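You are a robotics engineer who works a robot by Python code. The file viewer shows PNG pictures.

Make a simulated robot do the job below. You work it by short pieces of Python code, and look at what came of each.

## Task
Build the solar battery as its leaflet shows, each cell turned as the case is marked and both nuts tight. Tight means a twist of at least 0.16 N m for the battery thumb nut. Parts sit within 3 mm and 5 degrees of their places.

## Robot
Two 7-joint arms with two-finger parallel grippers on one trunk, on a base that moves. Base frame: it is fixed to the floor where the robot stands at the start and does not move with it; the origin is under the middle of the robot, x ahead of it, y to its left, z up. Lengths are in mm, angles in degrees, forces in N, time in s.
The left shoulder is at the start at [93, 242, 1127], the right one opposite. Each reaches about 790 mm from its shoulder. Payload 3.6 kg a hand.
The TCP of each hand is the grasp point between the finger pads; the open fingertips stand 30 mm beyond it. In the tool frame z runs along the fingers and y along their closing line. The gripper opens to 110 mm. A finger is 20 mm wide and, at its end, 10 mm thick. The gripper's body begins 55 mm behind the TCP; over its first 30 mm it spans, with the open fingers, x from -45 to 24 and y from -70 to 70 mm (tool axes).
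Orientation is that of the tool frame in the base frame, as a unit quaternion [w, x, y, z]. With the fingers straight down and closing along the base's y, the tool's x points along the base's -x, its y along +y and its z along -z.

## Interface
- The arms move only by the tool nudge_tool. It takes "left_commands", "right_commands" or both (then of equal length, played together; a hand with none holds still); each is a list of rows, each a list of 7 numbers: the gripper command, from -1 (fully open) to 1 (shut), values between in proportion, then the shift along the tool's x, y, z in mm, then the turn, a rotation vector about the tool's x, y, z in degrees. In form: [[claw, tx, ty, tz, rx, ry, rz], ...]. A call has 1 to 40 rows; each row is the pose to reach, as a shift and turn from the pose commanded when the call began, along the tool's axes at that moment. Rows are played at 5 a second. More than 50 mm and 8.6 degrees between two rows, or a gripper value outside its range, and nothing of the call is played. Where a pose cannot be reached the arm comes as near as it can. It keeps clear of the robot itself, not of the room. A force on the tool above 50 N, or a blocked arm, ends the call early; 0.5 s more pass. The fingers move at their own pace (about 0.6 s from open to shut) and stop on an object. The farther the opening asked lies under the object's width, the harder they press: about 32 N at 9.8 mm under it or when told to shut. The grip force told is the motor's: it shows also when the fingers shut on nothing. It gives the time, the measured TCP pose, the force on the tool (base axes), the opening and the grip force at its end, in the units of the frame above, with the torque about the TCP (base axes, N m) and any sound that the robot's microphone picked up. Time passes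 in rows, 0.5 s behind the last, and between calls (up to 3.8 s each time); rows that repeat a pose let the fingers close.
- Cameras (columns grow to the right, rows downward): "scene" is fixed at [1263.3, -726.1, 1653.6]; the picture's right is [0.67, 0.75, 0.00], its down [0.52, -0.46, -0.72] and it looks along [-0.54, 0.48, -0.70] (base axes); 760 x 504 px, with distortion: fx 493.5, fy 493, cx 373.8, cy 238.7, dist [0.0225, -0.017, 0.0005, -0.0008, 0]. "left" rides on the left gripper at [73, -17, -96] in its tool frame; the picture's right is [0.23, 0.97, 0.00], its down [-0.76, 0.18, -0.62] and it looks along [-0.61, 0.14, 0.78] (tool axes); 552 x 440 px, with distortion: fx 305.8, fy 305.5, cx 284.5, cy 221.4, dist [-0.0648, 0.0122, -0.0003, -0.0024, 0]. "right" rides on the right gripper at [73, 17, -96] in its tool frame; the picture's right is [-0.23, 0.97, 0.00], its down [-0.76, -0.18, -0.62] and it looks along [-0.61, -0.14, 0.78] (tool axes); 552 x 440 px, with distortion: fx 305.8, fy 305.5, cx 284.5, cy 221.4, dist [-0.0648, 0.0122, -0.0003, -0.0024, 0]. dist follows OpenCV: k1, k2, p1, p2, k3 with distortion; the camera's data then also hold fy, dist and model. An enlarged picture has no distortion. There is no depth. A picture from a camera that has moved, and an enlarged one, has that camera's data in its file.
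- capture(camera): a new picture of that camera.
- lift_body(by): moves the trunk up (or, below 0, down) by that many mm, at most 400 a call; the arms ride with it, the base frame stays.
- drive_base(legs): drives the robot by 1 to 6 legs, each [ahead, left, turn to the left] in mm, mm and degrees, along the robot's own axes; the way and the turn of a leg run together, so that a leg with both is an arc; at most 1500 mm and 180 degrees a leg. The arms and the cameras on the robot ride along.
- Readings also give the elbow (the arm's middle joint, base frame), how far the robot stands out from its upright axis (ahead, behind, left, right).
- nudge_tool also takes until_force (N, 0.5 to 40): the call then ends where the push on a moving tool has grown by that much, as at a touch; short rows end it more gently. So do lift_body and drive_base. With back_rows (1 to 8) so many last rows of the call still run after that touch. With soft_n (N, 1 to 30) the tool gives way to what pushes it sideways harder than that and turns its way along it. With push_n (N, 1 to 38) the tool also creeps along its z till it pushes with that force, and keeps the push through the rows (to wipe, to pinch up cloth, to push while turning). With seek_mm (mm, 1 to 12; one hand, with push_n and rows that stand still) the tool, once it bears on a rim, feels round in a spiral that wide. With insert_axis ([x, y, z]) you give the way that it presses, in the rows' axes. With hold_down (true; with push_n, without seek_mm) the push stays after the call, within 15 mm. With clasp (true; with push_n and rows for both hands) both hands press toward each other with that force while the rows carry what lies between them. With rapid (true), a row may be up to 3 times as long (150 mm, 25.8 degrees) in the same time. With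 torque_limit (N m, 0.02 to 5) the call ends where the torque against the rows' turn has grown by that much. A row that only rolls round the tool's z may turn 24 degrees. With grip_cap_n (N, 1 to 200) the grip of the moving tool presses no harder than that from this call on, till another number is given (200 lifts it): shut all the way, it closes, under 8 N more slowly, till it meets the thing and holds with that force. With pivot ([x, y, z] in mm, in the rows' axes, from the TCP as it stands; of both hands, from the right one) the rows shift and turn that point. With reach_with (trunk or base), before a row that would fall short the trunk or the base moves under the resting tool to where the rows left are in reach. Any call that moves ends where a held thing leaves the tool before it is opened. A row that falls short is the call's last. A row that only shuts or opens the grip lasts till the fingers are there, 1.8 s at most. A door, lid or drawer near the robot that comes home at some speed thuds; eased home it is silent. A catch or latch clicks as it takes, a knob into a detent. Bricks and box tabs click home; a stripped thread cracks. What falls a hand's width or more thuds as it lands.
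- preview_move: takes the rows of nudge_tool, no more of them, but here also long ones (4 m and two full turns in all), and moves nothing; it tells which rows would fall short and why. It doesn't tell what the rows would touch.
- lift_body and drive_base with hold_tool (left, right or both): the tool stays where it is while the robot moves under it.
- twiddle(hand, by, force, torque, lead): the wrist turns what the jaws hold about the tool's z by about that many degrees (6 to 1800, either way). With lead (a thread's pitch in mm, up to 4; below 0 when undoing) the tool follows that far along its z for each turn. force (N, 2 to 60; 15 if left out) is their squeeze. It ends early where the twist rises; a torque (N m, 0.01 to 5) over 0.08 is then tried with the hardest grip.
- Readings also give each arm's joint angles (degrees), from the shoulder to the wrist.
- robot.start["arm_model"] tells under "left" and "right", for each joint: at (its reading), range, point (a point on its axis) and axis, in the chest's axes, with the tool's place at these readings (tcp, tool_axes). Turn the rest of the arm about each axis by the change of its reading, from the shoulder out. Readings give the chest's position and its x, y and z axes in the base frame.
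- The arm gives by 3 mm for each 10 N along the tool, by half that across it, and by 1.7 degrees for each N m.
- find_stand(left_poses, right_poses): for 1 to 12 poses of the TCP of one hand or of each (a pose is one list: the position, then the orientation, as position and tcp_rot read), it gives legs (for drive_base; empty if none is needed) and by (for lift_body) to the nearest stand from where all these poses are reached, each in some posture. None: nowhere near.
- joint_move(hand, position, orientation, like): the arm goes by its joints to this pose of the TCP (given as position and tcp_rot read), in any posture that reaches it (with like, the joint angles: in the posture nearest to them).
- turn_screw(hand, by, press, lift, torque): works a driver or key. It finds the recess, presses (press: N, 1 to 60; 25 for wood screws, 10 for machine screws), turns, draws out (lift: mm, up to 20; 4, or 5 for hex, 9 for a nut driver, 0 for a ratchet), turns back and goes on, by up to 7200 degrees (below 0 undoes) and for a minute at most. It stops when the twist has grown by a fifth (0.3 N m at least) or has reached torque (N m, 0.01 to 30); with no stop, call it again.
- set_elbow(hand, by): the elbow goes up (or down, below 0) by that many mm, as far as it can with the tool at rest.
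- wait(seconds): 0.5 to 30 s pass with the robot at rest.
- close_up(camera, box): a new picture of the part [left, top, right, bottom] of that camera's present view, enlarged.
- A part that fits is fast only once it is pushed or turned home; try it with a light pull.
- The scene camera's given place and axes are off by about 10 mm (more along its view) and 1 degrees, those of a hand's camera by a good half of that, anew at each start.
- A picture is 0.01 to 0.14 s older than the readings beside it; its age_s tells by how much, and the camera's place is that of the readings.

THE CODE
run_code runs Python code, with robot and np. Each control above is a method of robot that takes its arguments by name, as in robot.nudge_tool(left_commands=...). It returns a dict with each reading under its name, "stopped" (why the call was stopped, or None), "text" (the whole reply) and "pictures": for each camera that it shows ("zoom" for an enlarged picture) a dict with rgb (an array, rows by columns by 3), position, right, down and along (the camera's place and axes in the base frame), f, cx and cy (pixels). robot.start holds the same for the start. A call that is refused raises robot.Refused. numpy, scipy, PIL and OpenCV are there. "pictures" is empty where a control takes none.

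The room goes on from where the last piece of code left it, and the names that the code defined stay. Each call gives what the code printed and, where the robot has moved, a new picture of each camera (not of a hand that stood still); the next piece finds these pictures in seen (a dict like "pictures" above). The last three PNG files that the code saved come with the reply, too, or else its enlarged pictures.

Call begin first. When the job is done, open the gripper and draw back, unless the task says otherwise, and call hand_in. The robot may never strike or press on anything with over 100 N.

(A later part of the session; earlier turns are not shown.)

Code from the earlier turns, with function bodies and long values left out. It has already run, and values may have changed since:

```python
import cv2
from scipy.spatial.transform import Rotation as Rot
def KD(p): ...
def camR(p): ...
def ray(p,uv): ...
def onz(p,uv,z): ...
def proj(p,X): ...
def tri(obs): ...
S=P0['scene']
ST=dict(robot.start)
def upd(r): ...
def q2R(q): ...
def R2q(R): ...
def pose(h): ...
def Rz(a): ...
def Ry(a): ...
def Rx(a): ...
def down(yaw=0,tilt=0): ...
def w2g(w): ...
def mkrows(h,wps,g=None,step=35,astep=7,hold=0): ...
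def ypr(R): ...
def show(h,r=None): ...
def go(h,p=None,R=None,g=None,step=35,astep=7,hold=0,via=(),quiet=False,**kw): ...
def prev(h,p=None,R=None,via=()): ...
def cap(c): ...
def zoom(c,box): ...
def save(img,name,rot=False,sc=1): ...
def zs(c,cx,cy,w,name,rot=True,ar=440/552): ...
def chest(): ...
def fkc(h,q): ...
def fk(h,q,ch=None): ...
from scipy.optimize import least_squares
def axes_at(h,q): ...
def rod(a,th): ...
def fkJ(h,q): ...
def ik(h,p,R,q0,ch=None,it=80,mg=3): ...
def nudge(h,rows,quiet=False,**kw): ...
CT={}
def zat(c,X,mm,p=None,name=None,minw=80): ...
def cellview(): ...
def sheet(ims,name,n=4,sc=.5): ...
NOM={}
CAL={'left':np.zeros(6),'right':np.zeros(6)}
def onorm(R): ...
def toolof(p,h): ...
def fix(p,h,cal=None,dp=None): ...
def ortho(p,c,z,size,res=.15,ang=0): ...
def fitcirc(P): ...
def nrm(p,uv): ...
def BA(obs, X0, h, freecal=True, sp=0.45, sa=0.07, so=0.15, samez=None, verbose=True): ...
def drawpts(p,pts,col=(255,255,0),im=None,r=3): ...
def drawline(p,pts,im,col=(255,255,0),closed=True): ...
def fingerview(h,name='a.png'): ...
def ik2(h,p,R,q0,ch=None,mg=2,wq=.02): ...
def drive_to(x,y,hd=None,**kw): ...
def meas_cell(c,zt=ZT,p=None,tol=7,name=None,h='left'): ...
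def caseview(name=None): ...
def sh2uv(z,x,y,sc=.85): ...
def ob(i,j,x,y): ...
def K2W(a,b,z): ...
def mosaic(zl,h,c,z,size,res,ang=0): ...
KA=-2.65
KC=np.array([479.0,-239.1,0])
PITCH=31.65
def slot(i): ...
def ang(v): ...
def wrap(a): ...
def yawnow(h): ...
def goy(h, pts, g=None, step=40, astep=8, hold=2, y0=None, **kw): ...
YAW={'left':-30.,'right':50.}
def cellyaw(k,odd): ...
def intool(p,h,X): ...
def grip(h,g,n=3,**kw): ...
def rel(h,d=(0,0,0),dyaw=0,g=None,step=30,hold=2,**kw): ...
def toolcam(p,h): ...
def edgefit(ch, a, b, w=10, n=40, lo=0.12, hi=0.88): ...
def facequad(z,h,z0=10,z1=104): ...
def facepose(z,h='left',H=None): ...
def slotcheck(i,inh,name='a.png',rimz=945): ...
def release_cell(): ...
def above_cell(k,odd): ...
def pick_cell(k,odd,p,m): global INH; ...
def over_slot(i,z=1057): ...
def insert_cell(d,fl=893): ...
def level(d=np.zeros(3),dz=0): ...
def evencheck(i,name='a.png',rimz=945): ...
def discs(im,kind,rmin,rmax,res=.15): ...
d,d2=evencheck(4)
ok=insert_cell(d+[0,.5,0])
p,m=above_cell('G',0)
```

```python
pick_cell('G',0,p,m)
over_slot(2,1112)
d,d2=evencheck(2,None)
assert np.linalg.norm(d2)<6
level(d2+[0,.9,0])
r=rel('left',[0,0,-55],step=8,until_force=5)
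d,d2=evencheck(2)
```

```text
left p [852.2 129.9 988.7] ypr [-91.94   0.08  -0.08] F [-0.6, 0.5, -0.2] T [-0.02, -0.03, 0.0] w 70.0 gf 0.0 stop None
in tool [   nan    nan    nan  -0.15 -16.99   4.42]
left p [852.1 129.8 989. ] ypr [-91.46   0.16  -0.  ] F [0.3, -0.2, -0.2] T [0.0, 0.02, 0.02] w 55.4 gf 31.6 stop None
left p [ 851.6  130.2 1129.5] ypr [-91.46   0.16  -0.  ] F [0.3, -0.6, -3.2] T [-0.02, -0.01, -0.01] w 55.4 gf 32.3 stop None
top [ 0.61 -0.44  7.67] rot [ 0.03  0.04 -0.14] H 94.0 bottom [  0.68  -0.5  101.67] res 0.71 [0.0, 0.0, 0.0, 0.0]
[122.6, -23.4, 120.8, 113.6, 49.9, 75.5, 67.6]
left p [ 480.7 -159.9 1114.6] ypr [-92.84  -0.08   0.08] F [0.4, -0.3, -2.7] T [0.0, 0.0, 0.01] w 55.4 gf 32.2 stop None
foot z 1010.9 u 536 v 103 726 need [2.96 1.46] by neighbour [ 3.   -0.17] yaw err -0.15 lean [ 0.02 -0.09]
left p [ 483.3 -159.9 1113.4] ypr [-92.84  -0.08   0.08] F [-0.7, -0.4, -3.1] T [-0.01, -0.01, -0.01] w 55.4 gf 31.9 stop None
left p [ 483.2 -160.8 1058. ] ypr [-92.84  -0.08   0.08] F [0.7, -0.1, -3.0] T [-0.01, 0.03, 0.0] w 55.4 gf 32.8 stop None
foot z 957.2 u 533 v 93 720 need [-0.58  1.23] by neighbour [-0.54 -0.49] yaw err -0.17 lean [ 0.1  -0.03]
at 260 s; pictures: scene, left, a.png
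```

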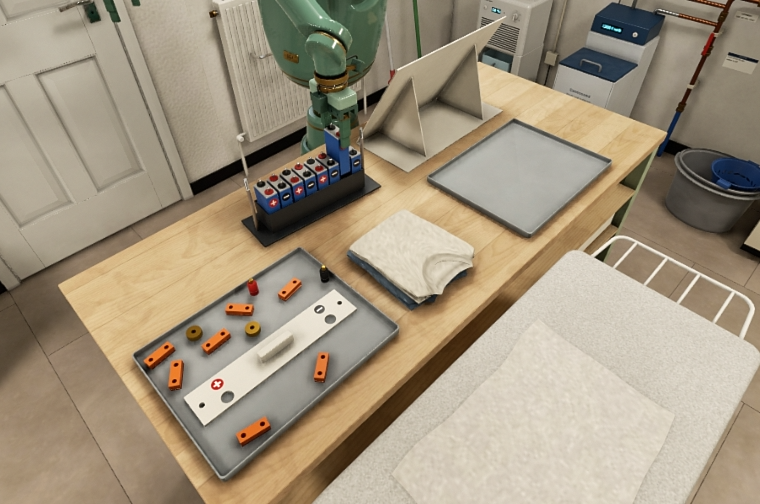

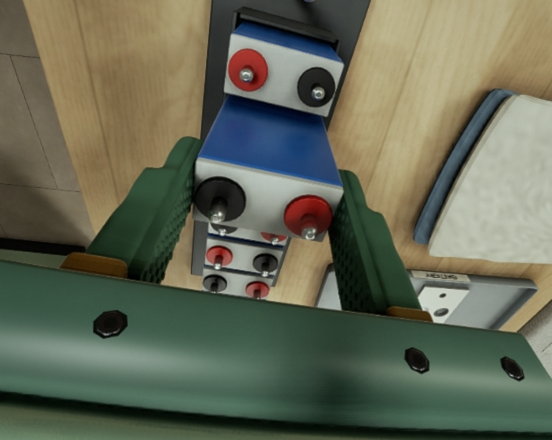

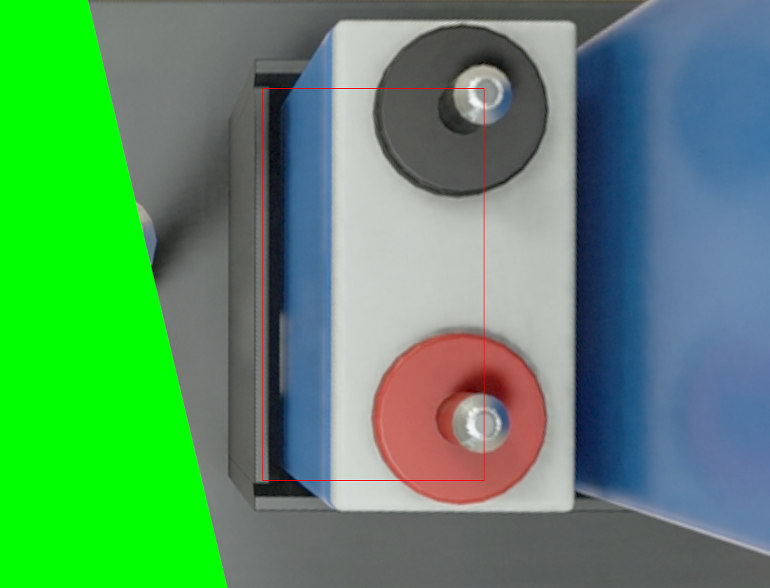

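```python
ok=insert_cell(np.array([-1.0,.7,0]));assert ok
release_cell()
r=goy('left',[([530,-235,1130],-178)],g=-1,hold=3)
p=cap('left');VT=[dict(p=p,z=[zat('left',K2W(0,b,995),110,fix(p,'left')) for b in(95,32,-32,-95)])]
im,bk=mosaic(VT[0]['z'],'left',KC,991.6,(280,80),.2,KA);save(im,'a.png')
```

```text
left p [ 482.6 -159.3 1003.6] ypr [-92.75  -0.32   0.01] F [-1.6, -1.9, -3.4] T [-0.11, 0.06, 0.06] w 55.4 gf 31.8 stop None
left p [ 483.6 -160.   994.7] ypr [-92.92  -0.16   0.  ] F [-0.4, 0.0, -1.0] T [0.04, 0.02, 0.05] w 55.4 gf 31.9 stop stopped in row 7 (left hand): the force on the tool changed by as much as was asked; the commanded pose now lies on the row's line, as far along as the tool got
  >> stopped in row 7 (left hand): the force on the tool changed by as much as was asked; the commanded pose now lies on the row's line, as far along as the tool got
foot z 893.0265082205467
left p [ 483.9 -159.5  994.9] ypr [-92.27  -0.08   0.08] F [-0.4, -0.4, 0.1] T [0.04, -0.02, -0.01] w 67.7 gf 0.1 stop None
left p [ 531.5 -236.1 1129.6] ypr [-178.28    0.23   -0.34] F [0.2, 0.1, -0.1] T [-0.02, 0.0, 0.01] w 110.1 gf 0.2 stop None
at 271 s; pictures: scene, left, a.png
```

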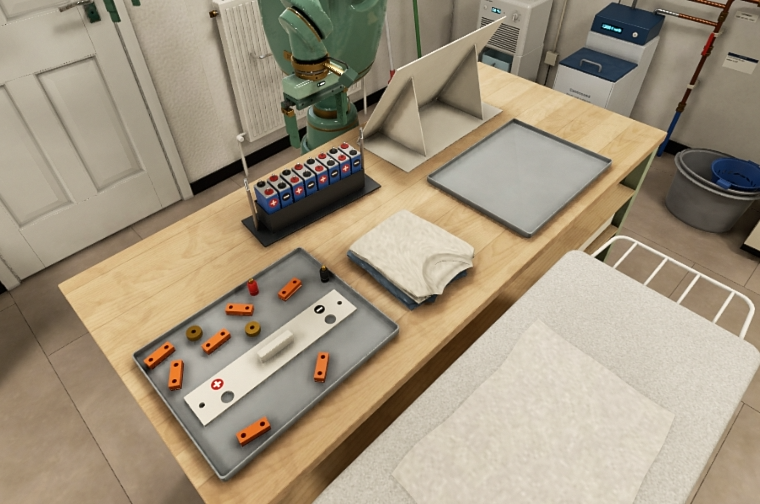

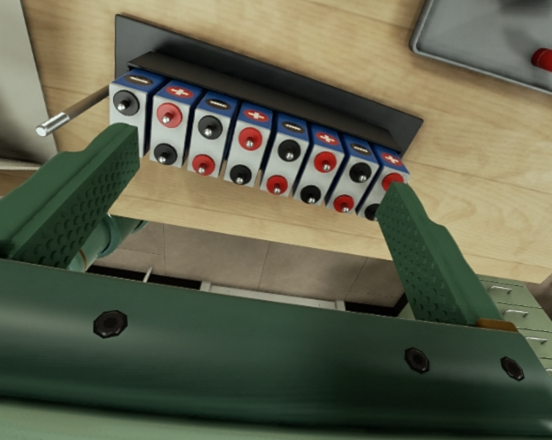

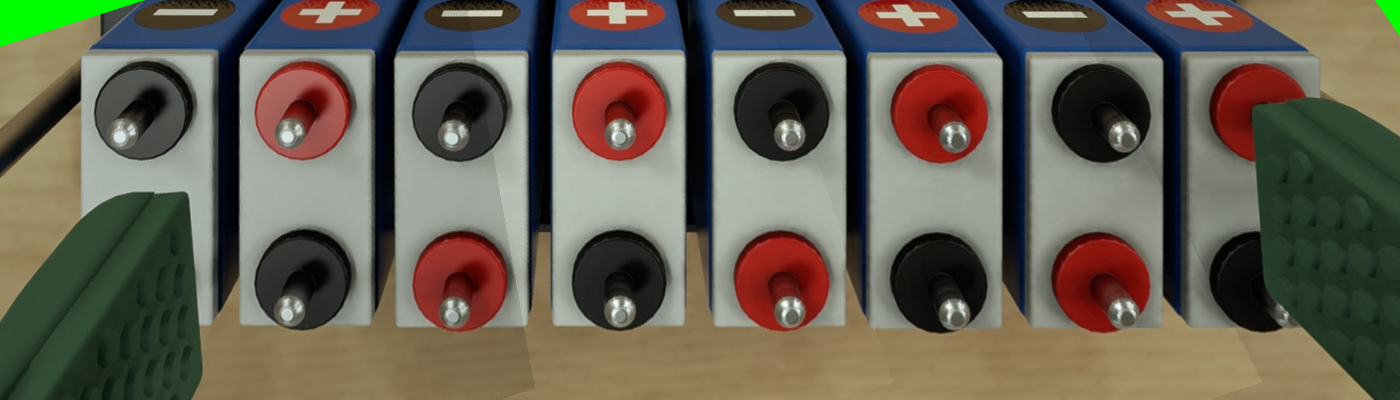

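```python
r=go('left',[490,-170,1200],down(-120),hold=1);YAW['left']=-120
prev('right',[-276,-291,1190],down(-75,15))
r=go('right',[-276,-291,1190],down(-75,15))
p=cap('right');save(p,'a.png',True,2)
```

```text
left p [ 489.8 -170.5 1200.3] ypr [-120.     -0.11    0.2 ] F [-0.2, -0.7, -0.9] T [-0.03, -0.03, 0.01] w 110.1 gf 0.1 stop None
every row is in reach
right p [-274.6 -290.  1189.7] ypr [-75.02 -14.84   0.1 ] F [-0.8, 1.2, 0.2] T [0.0, 0.0, -0.01] w 110.4 gf 0.1 stop None
at 277 s; pictures: scene, right, left, a.png
```

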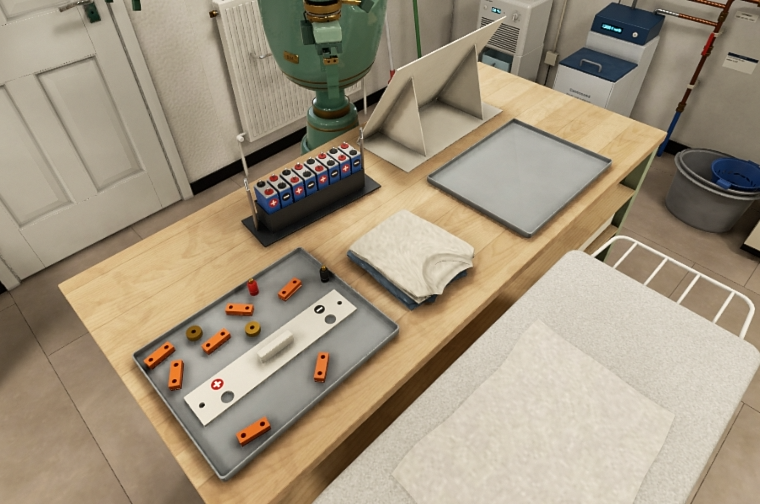

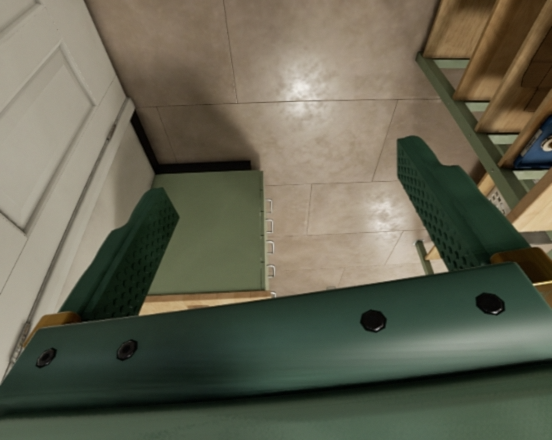

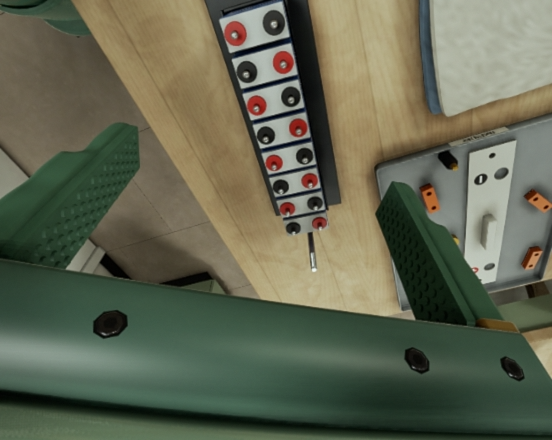

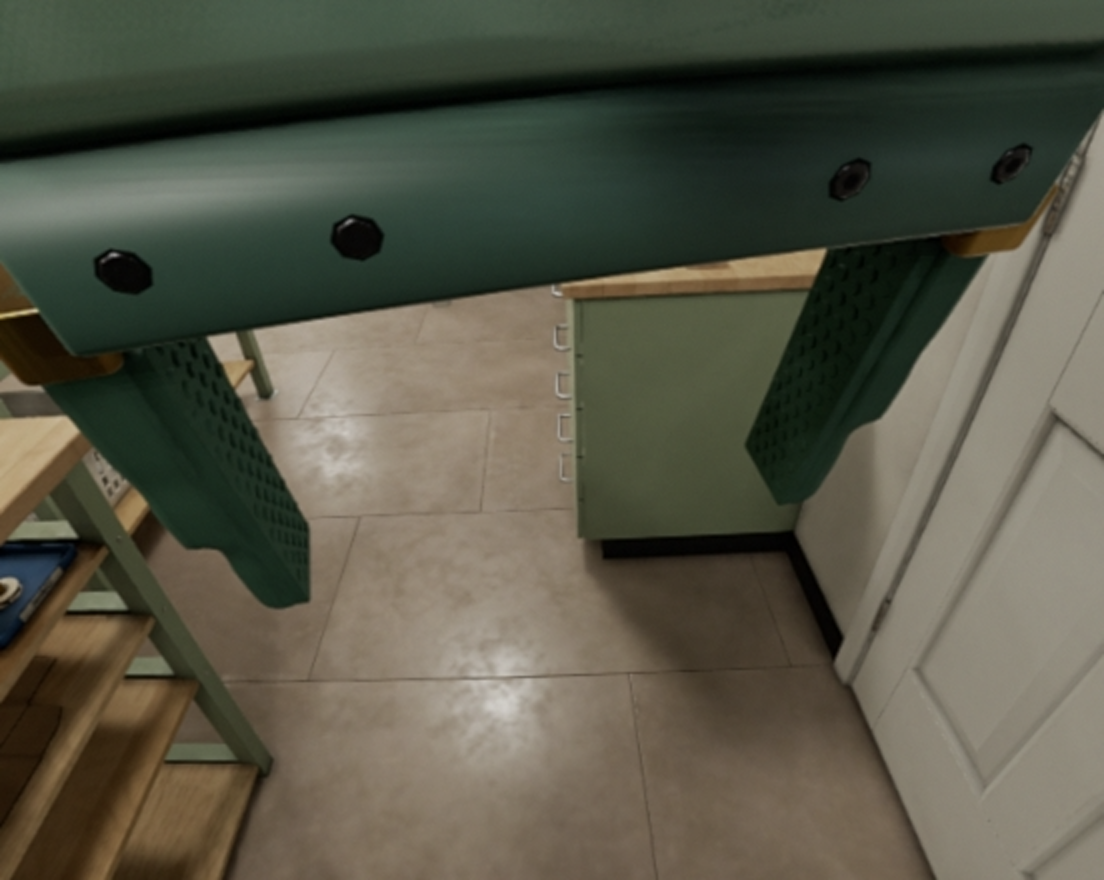

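```python
r=go('right',[-276,-291,1210],down(-60,0))
r=drive_to(15,-500,80)
r=drive_to(45,-590)
show('right');show('left');print(ST['chest position'],ST['right_elbow'],ST['right_joint angles'])
```

```text
right p [-277.3 -291.2 1210.5] ypr [-60.16   0.03  -0.41] F [-0.5, 0.2, -0.8] T [0.02, -0.01, -0.02] w 110.4 gf 0.2 stop None
[12.3, -493.2, 81.7] None ['time_s: 293.2', 'left_gripper_width: 110.1', 'left_finger_force: 0.2', 'right_gripper_width: 110.4', 'right_finger_force: 0.1']
[43.4, -588.8, 81.7] None ['time_s: 294.8', 'left_gripper_width: 110.1', 'left_finger_force: 0.0', 'right_gripper_width: 110.4', 'right_finger_force: 0.0']
right p [ 473.9 -257.1 1211.4] ypr [101.61  -0.06  -0.25] F [-0.3, -0.1, 0.0] T [0.04, 0.0, -0.05] w 110.4 gf 0.0 stop None
left p [-291.5 -133.  1201.2] ypr [41.73 -0.23  0.28] F [0.4, 0.0, -0.1] T [0.03, 0.04, -0.01] w 110.1 gf 0.0 stop None
[48.2, -567.1, 1302.4] [218.0, -355.0, 1500.6] [140.2, -23.5, 126.5, 111.6, 30.7, 77.4, 72.3]
at 295 s; pictures: scene, right, left
```

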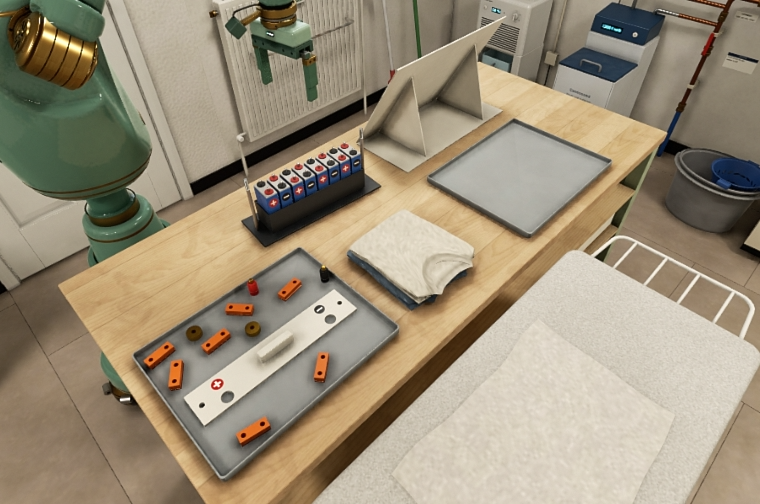

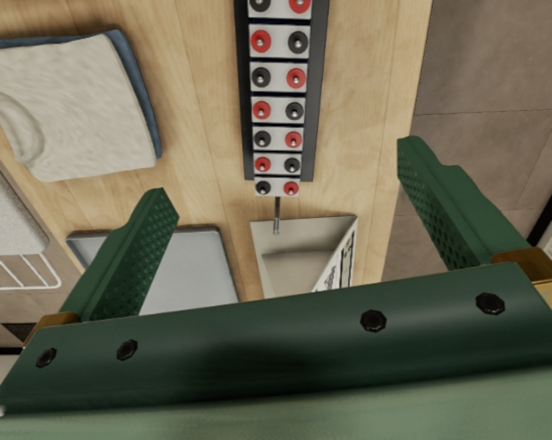

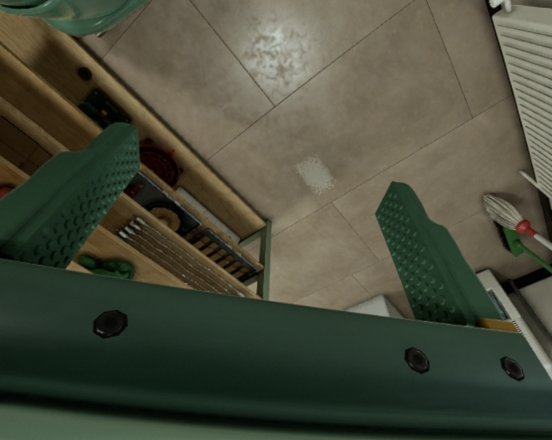

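```python
YAW['right']=101.6
TM={(i,s):K2W(17*s,(4.5-i)*PITCH,991.6) for i in range(1,9) for s in(-1,1)}
def tcol(k): return 'red' if (k[0]%2==1)==(k[1]==-1) else 'black'
VR=[]
def termview():
    p=cap('right');v=dict(p=p,z={})
    for i in (1,3,5,7):
        z=zat('right',K2W(0,(4-i)*PITCH,992),120,fix(p,'right'))
        if z is not None: v['z'][i]=z
    VR.append(v)
for pp,R in [([480,-310,1170],down(95)),([470,-250,1140],down(35)),([490,-280,1100],down(90,-18)),([520,-250,1140],down(150)),([510,-240,1100],down(185,-20)),([530,-230,1150],down(225)),([485,-190,1140],down(270)),([450,-230,1130],down(325))]:
    r=go('right',pp,R,hold=3,astep=8);print('   ',ST['right_elbow'],ST['right_joint angles']);termview()
YAW['right']=325
sheet([v['p'] for v in VR],'a.png',4,.65)
```

```text
right p [ 480.2 -309.4 1170.4] ypr [95.11 -0.08 -0.08] F [0.4, 0.1, -0.1] T [-0.01, 0.0, -0.01] w 110.4 gf 0.0 stop None
    [225.4, -345.5, 1500.3] [139.0, -22.0, 126.1, 123.4, 40.1, 67.9, 69.3]
right p [ 470.3 -250.  1142.5] ypr [35.06  0.29 -0.15] F [-0.1, -0.3, 0.8] T [0.01, -0.02, 0.02] w 110.4 gf 0.1 stop None
    [223.7, -324.5, 1462.9] [130.8, -23.4, 128.3, 113.5, 43.7, 70.6, 136.0]
right p [ 489.1 -281.2 1097.7] ypr [89.89 18.06 -0.18] F [0.4, 0.9, 0.2] T [0.02, -0.01, -0.02] w 110.4 gf 0.1 stop None
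    [275.6, -308.0, 1454.4] [127.4, -13.5, 137.5, 105.3, 20.8, 65.8, 100.4]
right p [ 520.2 -250.1 1139.9] ypr [150.09  -0.28  -0.16] F [-0.1, -0.3, -0.2] T [-0.02, 0.03, 0.02] w 110.4 gf 0.0 stop None
    [315.2, -351.2, 1506.6] [139.8, -4.8, 139.7, 107.1, 28.1, 55.1, 35.8]
right p [ 511.5 -239.4 1099.4] ypr [-174.98   19.94    0.07] F [-0.6, -0.6, -0.6] T [0.01, 0.01, 0.02] w 110.4 gf 0.1 stop None
    [264.3, -330.6, 1487.5] [136.0, -14.1, 147.3, 115.4, 37.0, 24.7, 18.4]
right p [ 529.2 -229.9 1150.4] ypr [-135.23    0.27    0.24] F [-0.3, 0.1, -0.5] T [0.03, -0.01, 0.02] w 110.4 gf 0.0 stop None
    [350.7, -369.6, 1522.1] [143.3, 2.2, 146.7, 101.2, 13.2, 53.4, -24.8]
right p [ 484.2 -190.1 1140.3] ypr [-89.84  -0.08   0.08] F [-1.2, -0.6, 0.0] T [-0.03, -0.02, 0.0] w 110.4 gf 0.0 stop None
    [303.0, -339.1, 1500.3] [138.0, -7.1, 147.0, 98.2, 21.6, 58.1, -70.4]
right p [ 450.7 -229.6 1129.4] ypr [-34.91   0.18  -0.18] F [0.4, -0.5, 0.2] T [0.01, 0.03, 0.0] w 110.4 gf 0.1 stop None
    [267.5, -349.1, 1511.8] [140.7, -13.6, 146.8, 111.3, 32.6, 53.4, -132.4]
at 311 s; pictures: scene, right, a.png
```

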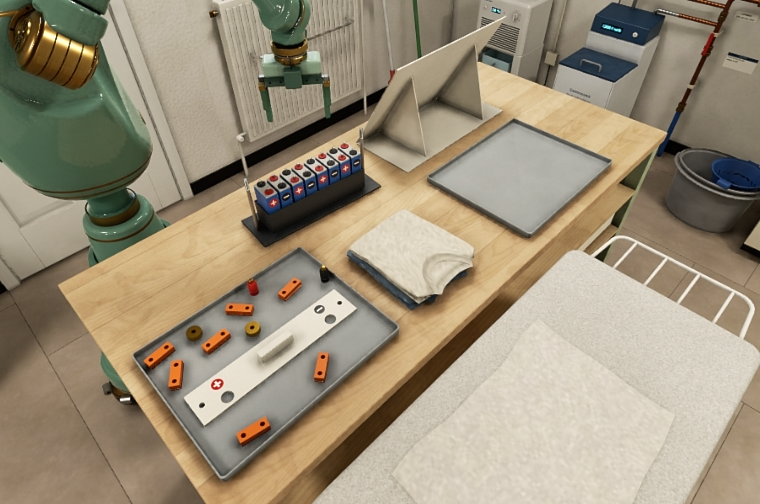

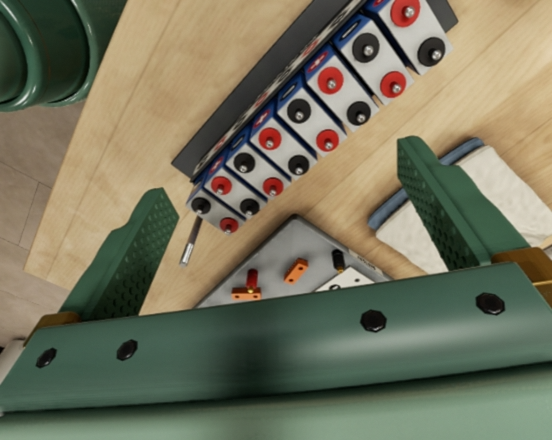

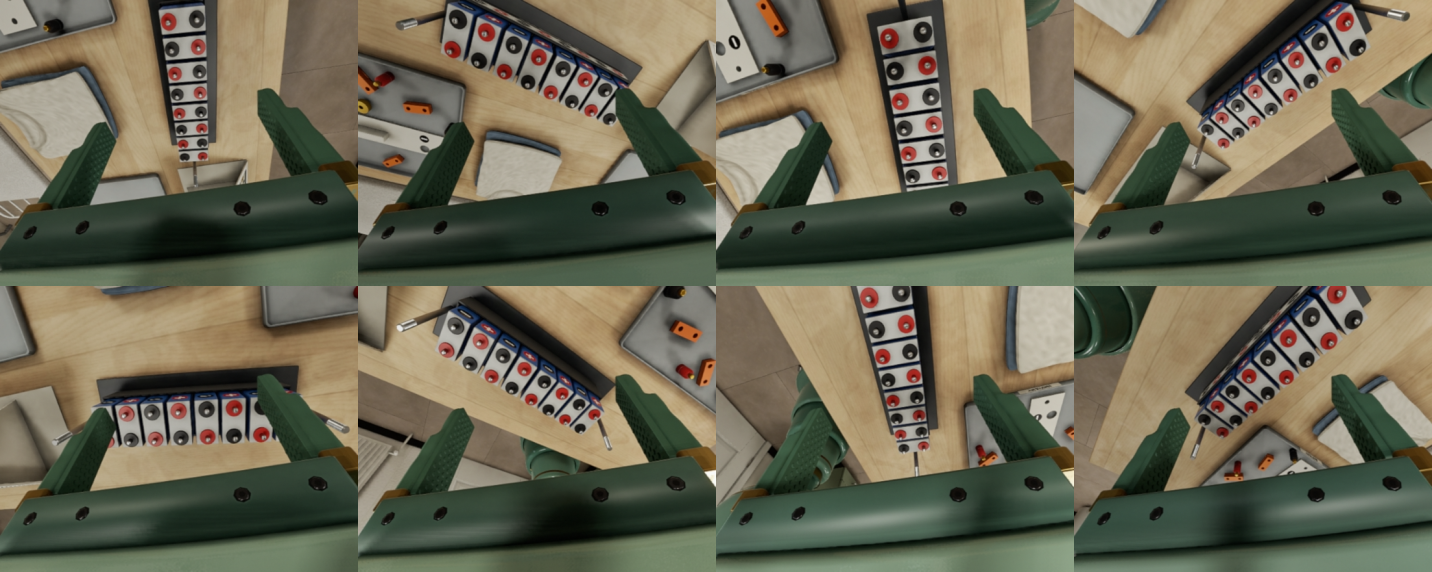

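```python
def termobs(tol):
    ob=[]
    for vi,v in enumerate(VR):
        for i,z in v['z'].items():
            zf=fix(z,'right');zz=TM[1,1][2];im,bk=ortho(zf,K2W(0,(4-i)*PITCH,0),zz,100)
            for kind in('red','black'):
                for x,q in discs(im,kind,8.7,10.6):
                    if q<.68: continue
                    k=min([k for k in TM if tcol(k)==kind],key=lambda k:np.linalg.norm(TM[k]-bk(x)))
                    if k[0] in(i,i+1) and np.linalg.norm(TM[k]-bk(x))<tol: ob.append((vi,k,z,proj(zf,bk(x))[0]))
    return ob
for tol in(18,3):
    OBR=termobs(tol);cal,X2,D,e=BA(OBR,TM,'right',samez=[list(TM)],sp=.6,sa=.09);CAL['right']=cal;TM.update(X2)
print(np.array(list(D.values())))
for k in TM: print(k,TM[k],Rz(-KA)@(TM[k]-K2W(17*k[1],(4.5-k[0])*PITCH,991.6)))
FZ=fingerview('right')
```

```text
cal [ 1.42  3.86  3.54  0.23 -0.53 -0.11] +- [0.92 0.85 1.88 0.08 0.08 0.4 ] med err 0.092 n>0.6 0 of 106
cal [ 1.31  3.88  3.65  0.21 -0.51 -0.07] +- [0.92 0.85 1.88 0.08 0.09 0.41] med err 0.088 n>0.6 0 of 104
[[ 0.2   0.37 -0.    0.04 -0.   -0.03]
 [ 0.63  0.85 -0.3   0.02 -0.03  0.08]
 [ 0.53 -0.71  0.36 -0.02 -0.02 -0.09]
 [ 0.26 -0.62  0.74 -0.06 -0.    0.01]
 [-0.66 -0.46  0.43 -0.    0.04  0.02]
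 [-0.49 -0.32 -0.12 -0.03  0.03 -0.03]
 [-0.15  0.8  -0.68  0.09  0.01  0.02]
 [-0.33  0.1  -0.43 -0.02  0.03  0.02]]
(1, -1) [ 467.16 -128.42  987.95] [ 0.06 -0.77 -3.65]
(1, 1) [ 501.06 -130.52  987.92] [ 0.02 -1.29 -3.68]
(2, -1) [ 465.68 -160.6   987.86] [ 0.07 -1.32 -3.74]
(2, 1) [ 499.54 -162.13  987.99] [-0.04 -1.29 -3.61]
(3, -1) [ 463.71 -191.8   988.  ] [-0.46 -0.93 -3.6 ]
(3, 1) [ 497.55 -193.5   987.84] [-0.57 -1.06 -3.76]
(4, -1) [ 462.42 -223.61  987.83] [-0.28 -1.12 -3.77]
(4, 1) [ 496.24 -225.17  988.03] [-0.42 -1.12 -3.57]
(5, -1) [ 460.61 -255.87  988.05] [-0.59 -1.77 -3.55]
(5, 1) [ 494.43 -257.59  987.83] [-0.73 -1.93 -3.77]
(6, -1) [ 458.77 -287.33  987.85] [-0.98 -1.64 -3.75]
(6, 1) [ 492.56 -288.98  988.05] [-1.15 -1.72 -3.55]
(7, -1) [ 457.09 -319.57  987.99] [-1.16 -2.27 -3.61]
(7, 1) [ 490.96 -321.38  987.87] [-1.25 -2.52 -3.73]
(8, -1) [ 455.81 -351.36  987.86] [-0.97 -2.44 -3.74]
(8, 1) [ 489.6  -353.02  987.97] [-1.14 -2.53 -3.63]
at 311 s; pictures: a.png
```

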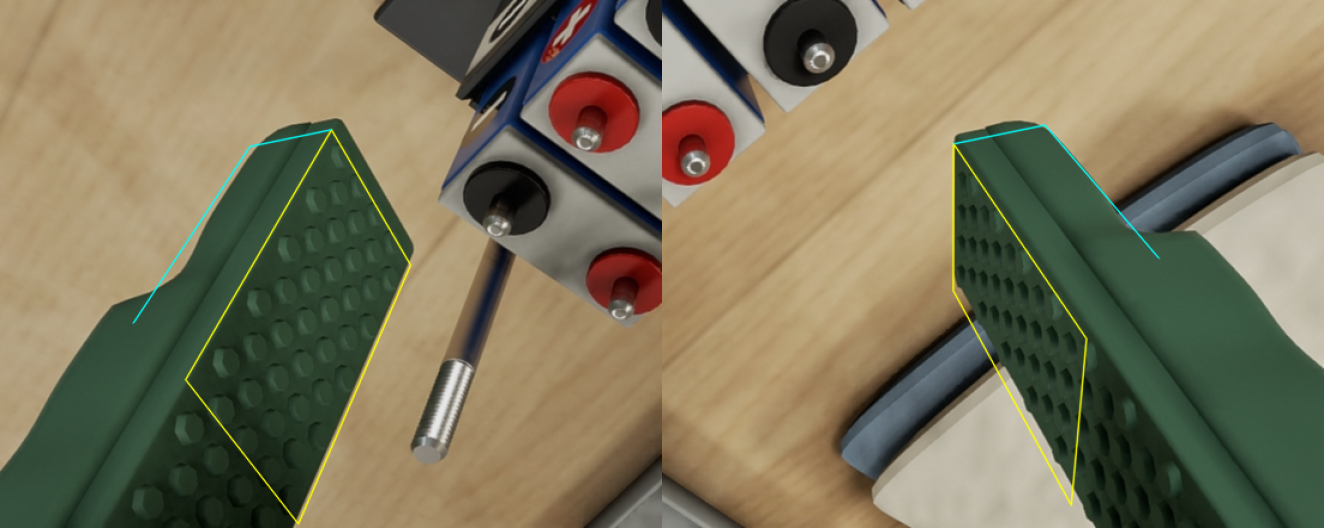

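```python
def BA(obs,X0,h,freecal=True,sp=.6,sa=.09,so=.15,samez=None,verbose=True,zfix=None,pcal=None):
    keys=sorted({o[1] for o in obs},key=str);vs=sorted({o[0] for o in obs},key=str);t,Rc=NOM[h];TT={}
    for o in obs: TT[o[0]]=toolof(o[2],h)
    T=np.array([TT[v][0] for v in vs]);R=np.array([TT[v][1] for v in vs])
    vi=np.array([vs.index(o[0]) for o in obs]);ki=np.array([keys.index(o[1]) for o in obs]);N=np.array([nrm(o[2],o[3]) for o in obs])
    c0=CAL[h].copy();nk=len(keys);nv=len(vs);Xi=np.array([X0[k] for k in keys])
    def res(x,raw=False):
        cal=x[:6];X=x[6:6+3*nk].reshape(-1,3);D=x[6+3*nk:].reshape(-1,6)
        Rv=Rot.from_rotvec(np.radians(D[:,3:])).as_matrix()@R
        C=Rv@Rot.from_rotvec(np.radians(cal[3:])).as_matrix()@Rc;O=T+D[:,:3]+Rv@(t+cal[:3])
        c=np.einsum('ni,nij->nj',X[ki]-O[vi],C[vi]);e=c[:,:2]-N*c[:,2:]
        if raw: return e
        en=np.linalg.norm(e,axis=1,keepdims=True)/so;w=np.sqrt(np.log1p(en**2/4)*4)/(en+1e-9);ex=[]
        for g in samez or []:
            zz=np.array([X[keys.index(k),2] for k in g if k in keys]);ex+=list((zz-zz.mean())/.1)
        for k,z in (zfix or {}).items(): ex.append((X[keys.index(k),2]-z)/.2)
        pc=cal/np.array([8,8,8,1,1,1]) if freecal else (cal-c0)/1e-3
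        return np.r_[(e/so*w).ravel(),(D/np.array([sp]*3+[sa]*3)).ravel(),pc,ex,(X-Xi).ravel()/100]
    x0=np.r_[c0,Xi.ravel(),np.zeros(6*nv)];so_=so
    for so in (so_*30,so_*5,so_):
        s=least_squares(res,x0,x_scale='jac');x0=s.x
    e=np.linalg.norm(res(s.x,True),axis=1);cov=np.linalg.inv(s.jac.T@s.jac)
    if verbose: print('cal',s.x[:6],'+-',np.sqrt(np.diag(cov))[:6],'med err',np.median(e).round(3),'n>0.6',(e>.6).sum(),'of',len(e))
    return s.x[:6],{k:s.x[6+3*i:9+3*i] for i,k in enumerate(keys)},{v:s.x[6+3*nk+6*i:12+3*nk+6*i] for i,v in enumerate(vs)},e
cal,X2,D,e=BA(OBR,TM,'right',samez=[list(TM)],zfix={(4,1):991.4});CAL['right']=cal;TM.update(X2)
FZ=fingerview('right','b.png')
r=goy('right',[([600,-400,1150],250),([720,-520,1130],180)],hold=3);print(ST['right_elbow'],ST['right_joint angles'])
p=cap('right');im,bk=ortho(fix(p,'right'),[730,-540],900,(460,380),.5);save(im,'a.png')
```

```text
cal [ 1.    3.67  1.61  0.22 -0.52 -0.12] +- [0.91 0.85 1.54 0.08 0.09 0.41] med err 0.088 n>0.6 0 of 104
right p [ 719.  -522.8 1130.1] ypr [180.    -0.23   0.  ] F [0.0, -0.4, -0.3] T [0.01, 0.01, 0.02] w 110.4 gf 0.1 stop None
[489.9, -373.9, 1420.5] [121.6, 27.6, 97.0, 99.1, 44.3, 79.8, -61.5]
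at 316 s; pictures: scene, right, b.png, a.png
```

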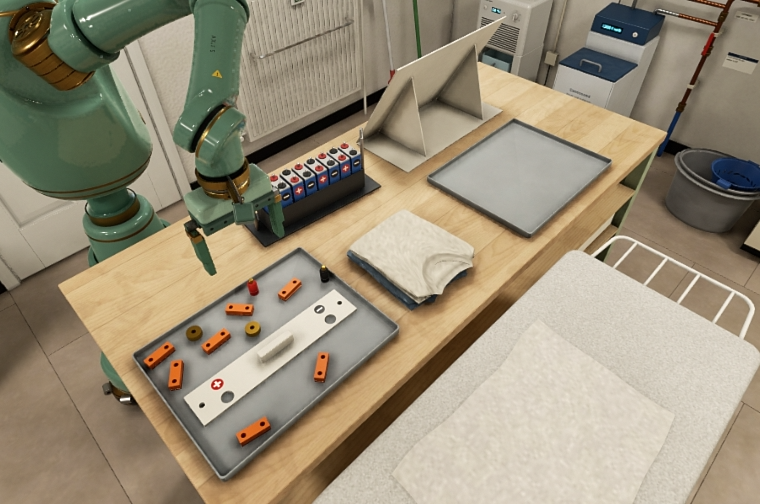

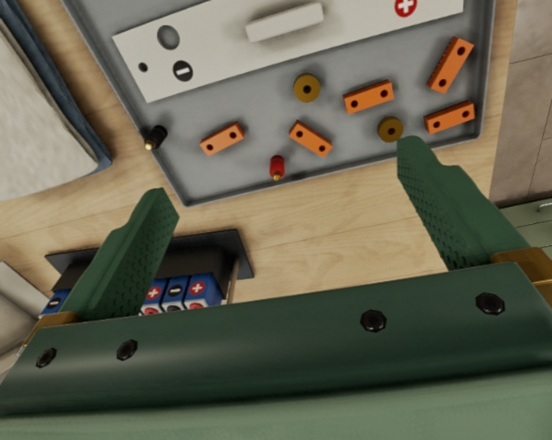

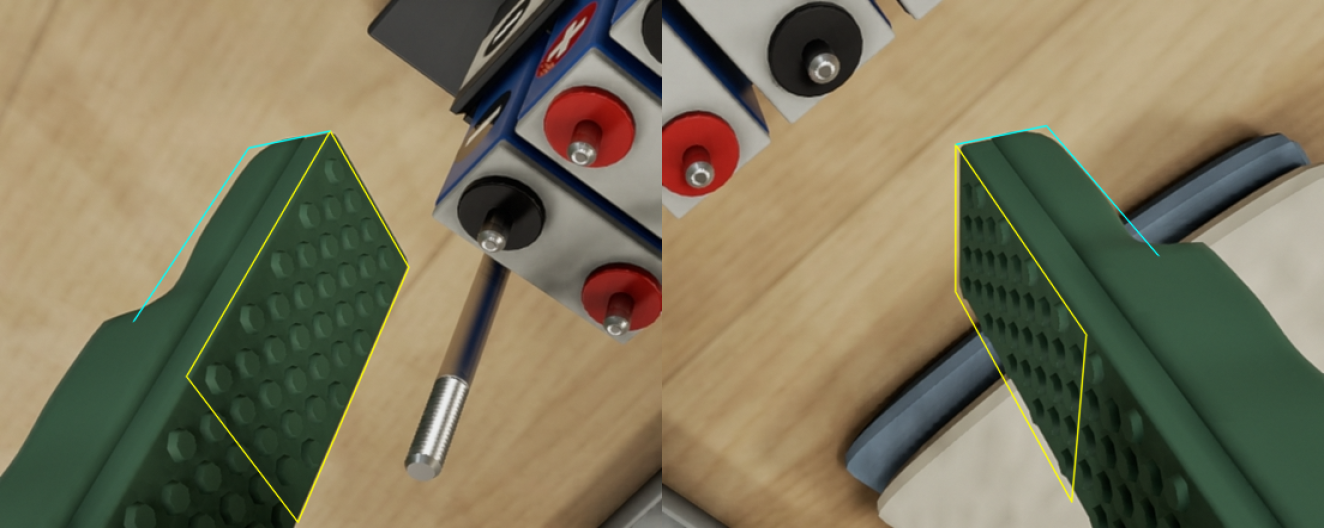

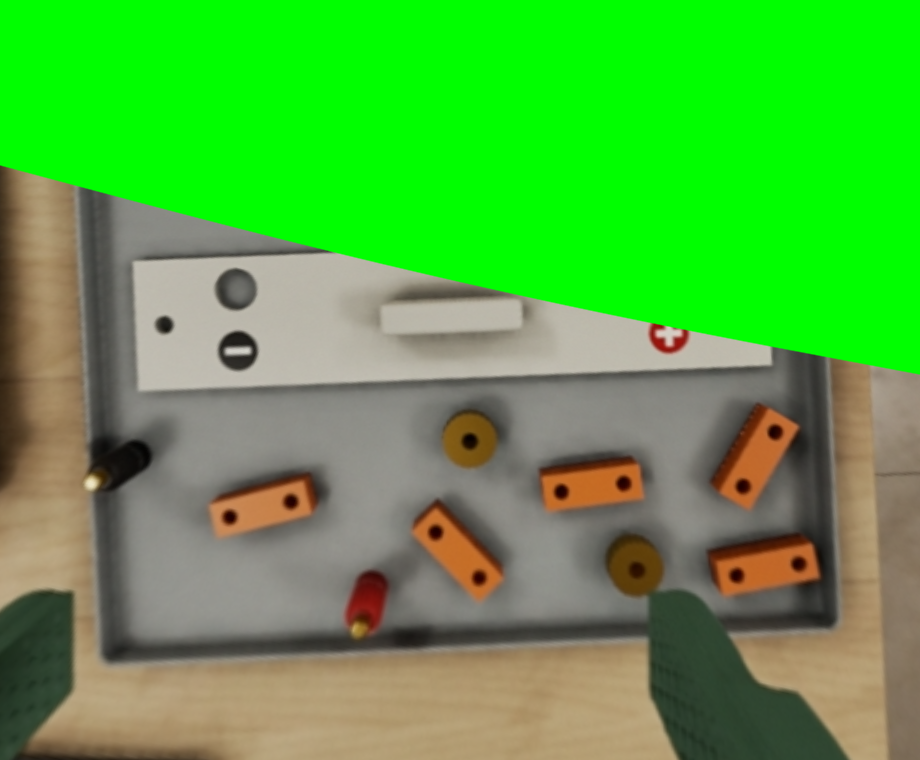

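```python
IT={'L1':[665,-440,900],'L2':[642,-539,900],'L3':[676,-606,900],'L4':[690,-690,900],'L5':[635,-694,900],'N1':[699,-545,900],'N2':[635,-628,900],'PB':[691,-375,905],'PR':[626,-495,905],'LA':[760,-415,895],'LM':[762,-536,900],'LB':[770,-660,895]}
o1=onz(S,(230,312),885)*0
ref=np.array(IT['L3'])-onz(S,(216,341),900)
IT['L6']=list(onz(S,(321,366),900)+ref);IT['L7']=list(onz(S,(253,430),900)+ref);print(IT['L6'],IT['L7'])
VY=[]
def trayview():
    p=cap('right');v=dict(p=p,z={})
    for k,X_ in IT.items():
        z=zat('right',X_,100,fix(p,'right'))
        if z is not None: v['z'][k]=z
    VY.append(v);return v
trayview()
for pp,y in [([740,-660,1090],100),([690,-540,1090],20),([800,-540,1110],175)]:
    r=goy('right',[(pp,y)],hold=3);print('   ',ST['right_elbow'],ST['right_joint angles']);v=trayview()
sheet([v['p'] for v in VY[1:]],'a.png',3,.85)
sheet(list(VY[2]['z'].values()),'b.png',4,.65)
sheet(list(VY[3]['z'].values()),'c.png',4,.65)
```

```text
[np.float64(842.8475976978106), np.float64(-496.2316815840951), np.float64(900.0)] [np.float64(862.491527335041), np.float64(-643.92516730889), np.float64(900.0)]
right p [ 740.  -657.3 1088.8] ypr [99.98 -0.09  0.07] F [-0.5, -0.1, 0.2] T [0.0, -0.01, -0.02] w 110.4 gf 0.0 stop None
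    [565.5, -434.0, 1334.0] [104.5, 47.9, 93.3, 92.6, 55.1, 93.9, -6.1]
right p [ 689.9 -542.  1091. ] ypr [20.04 -0.19 -0.27] F [-0.3, 0.5, 0.1] T [0.02, 0.02, 0.02] w 110.4 gf 0.1 stop None
    [486.0, -334.7, 1271.8] [87.9, 24.6, 91.4, 107.7, 57.9, 112.8, 72.4]
right p [ 800.9 -539.2 1110.2] ypr [174.96   0.22  -0.24] F [0.4, 0.4, -0.4] T [0.03, 0.02, 0.0] w 110.4 gf 0.0 stop None
    [549.2, -423.9, 1382.5] [119.1, 42.4, 98.5, 75.2, 40.1, 84.1, -49.5]
at 326 s; pictures: scene, right, a.png, b.png, c.png
```

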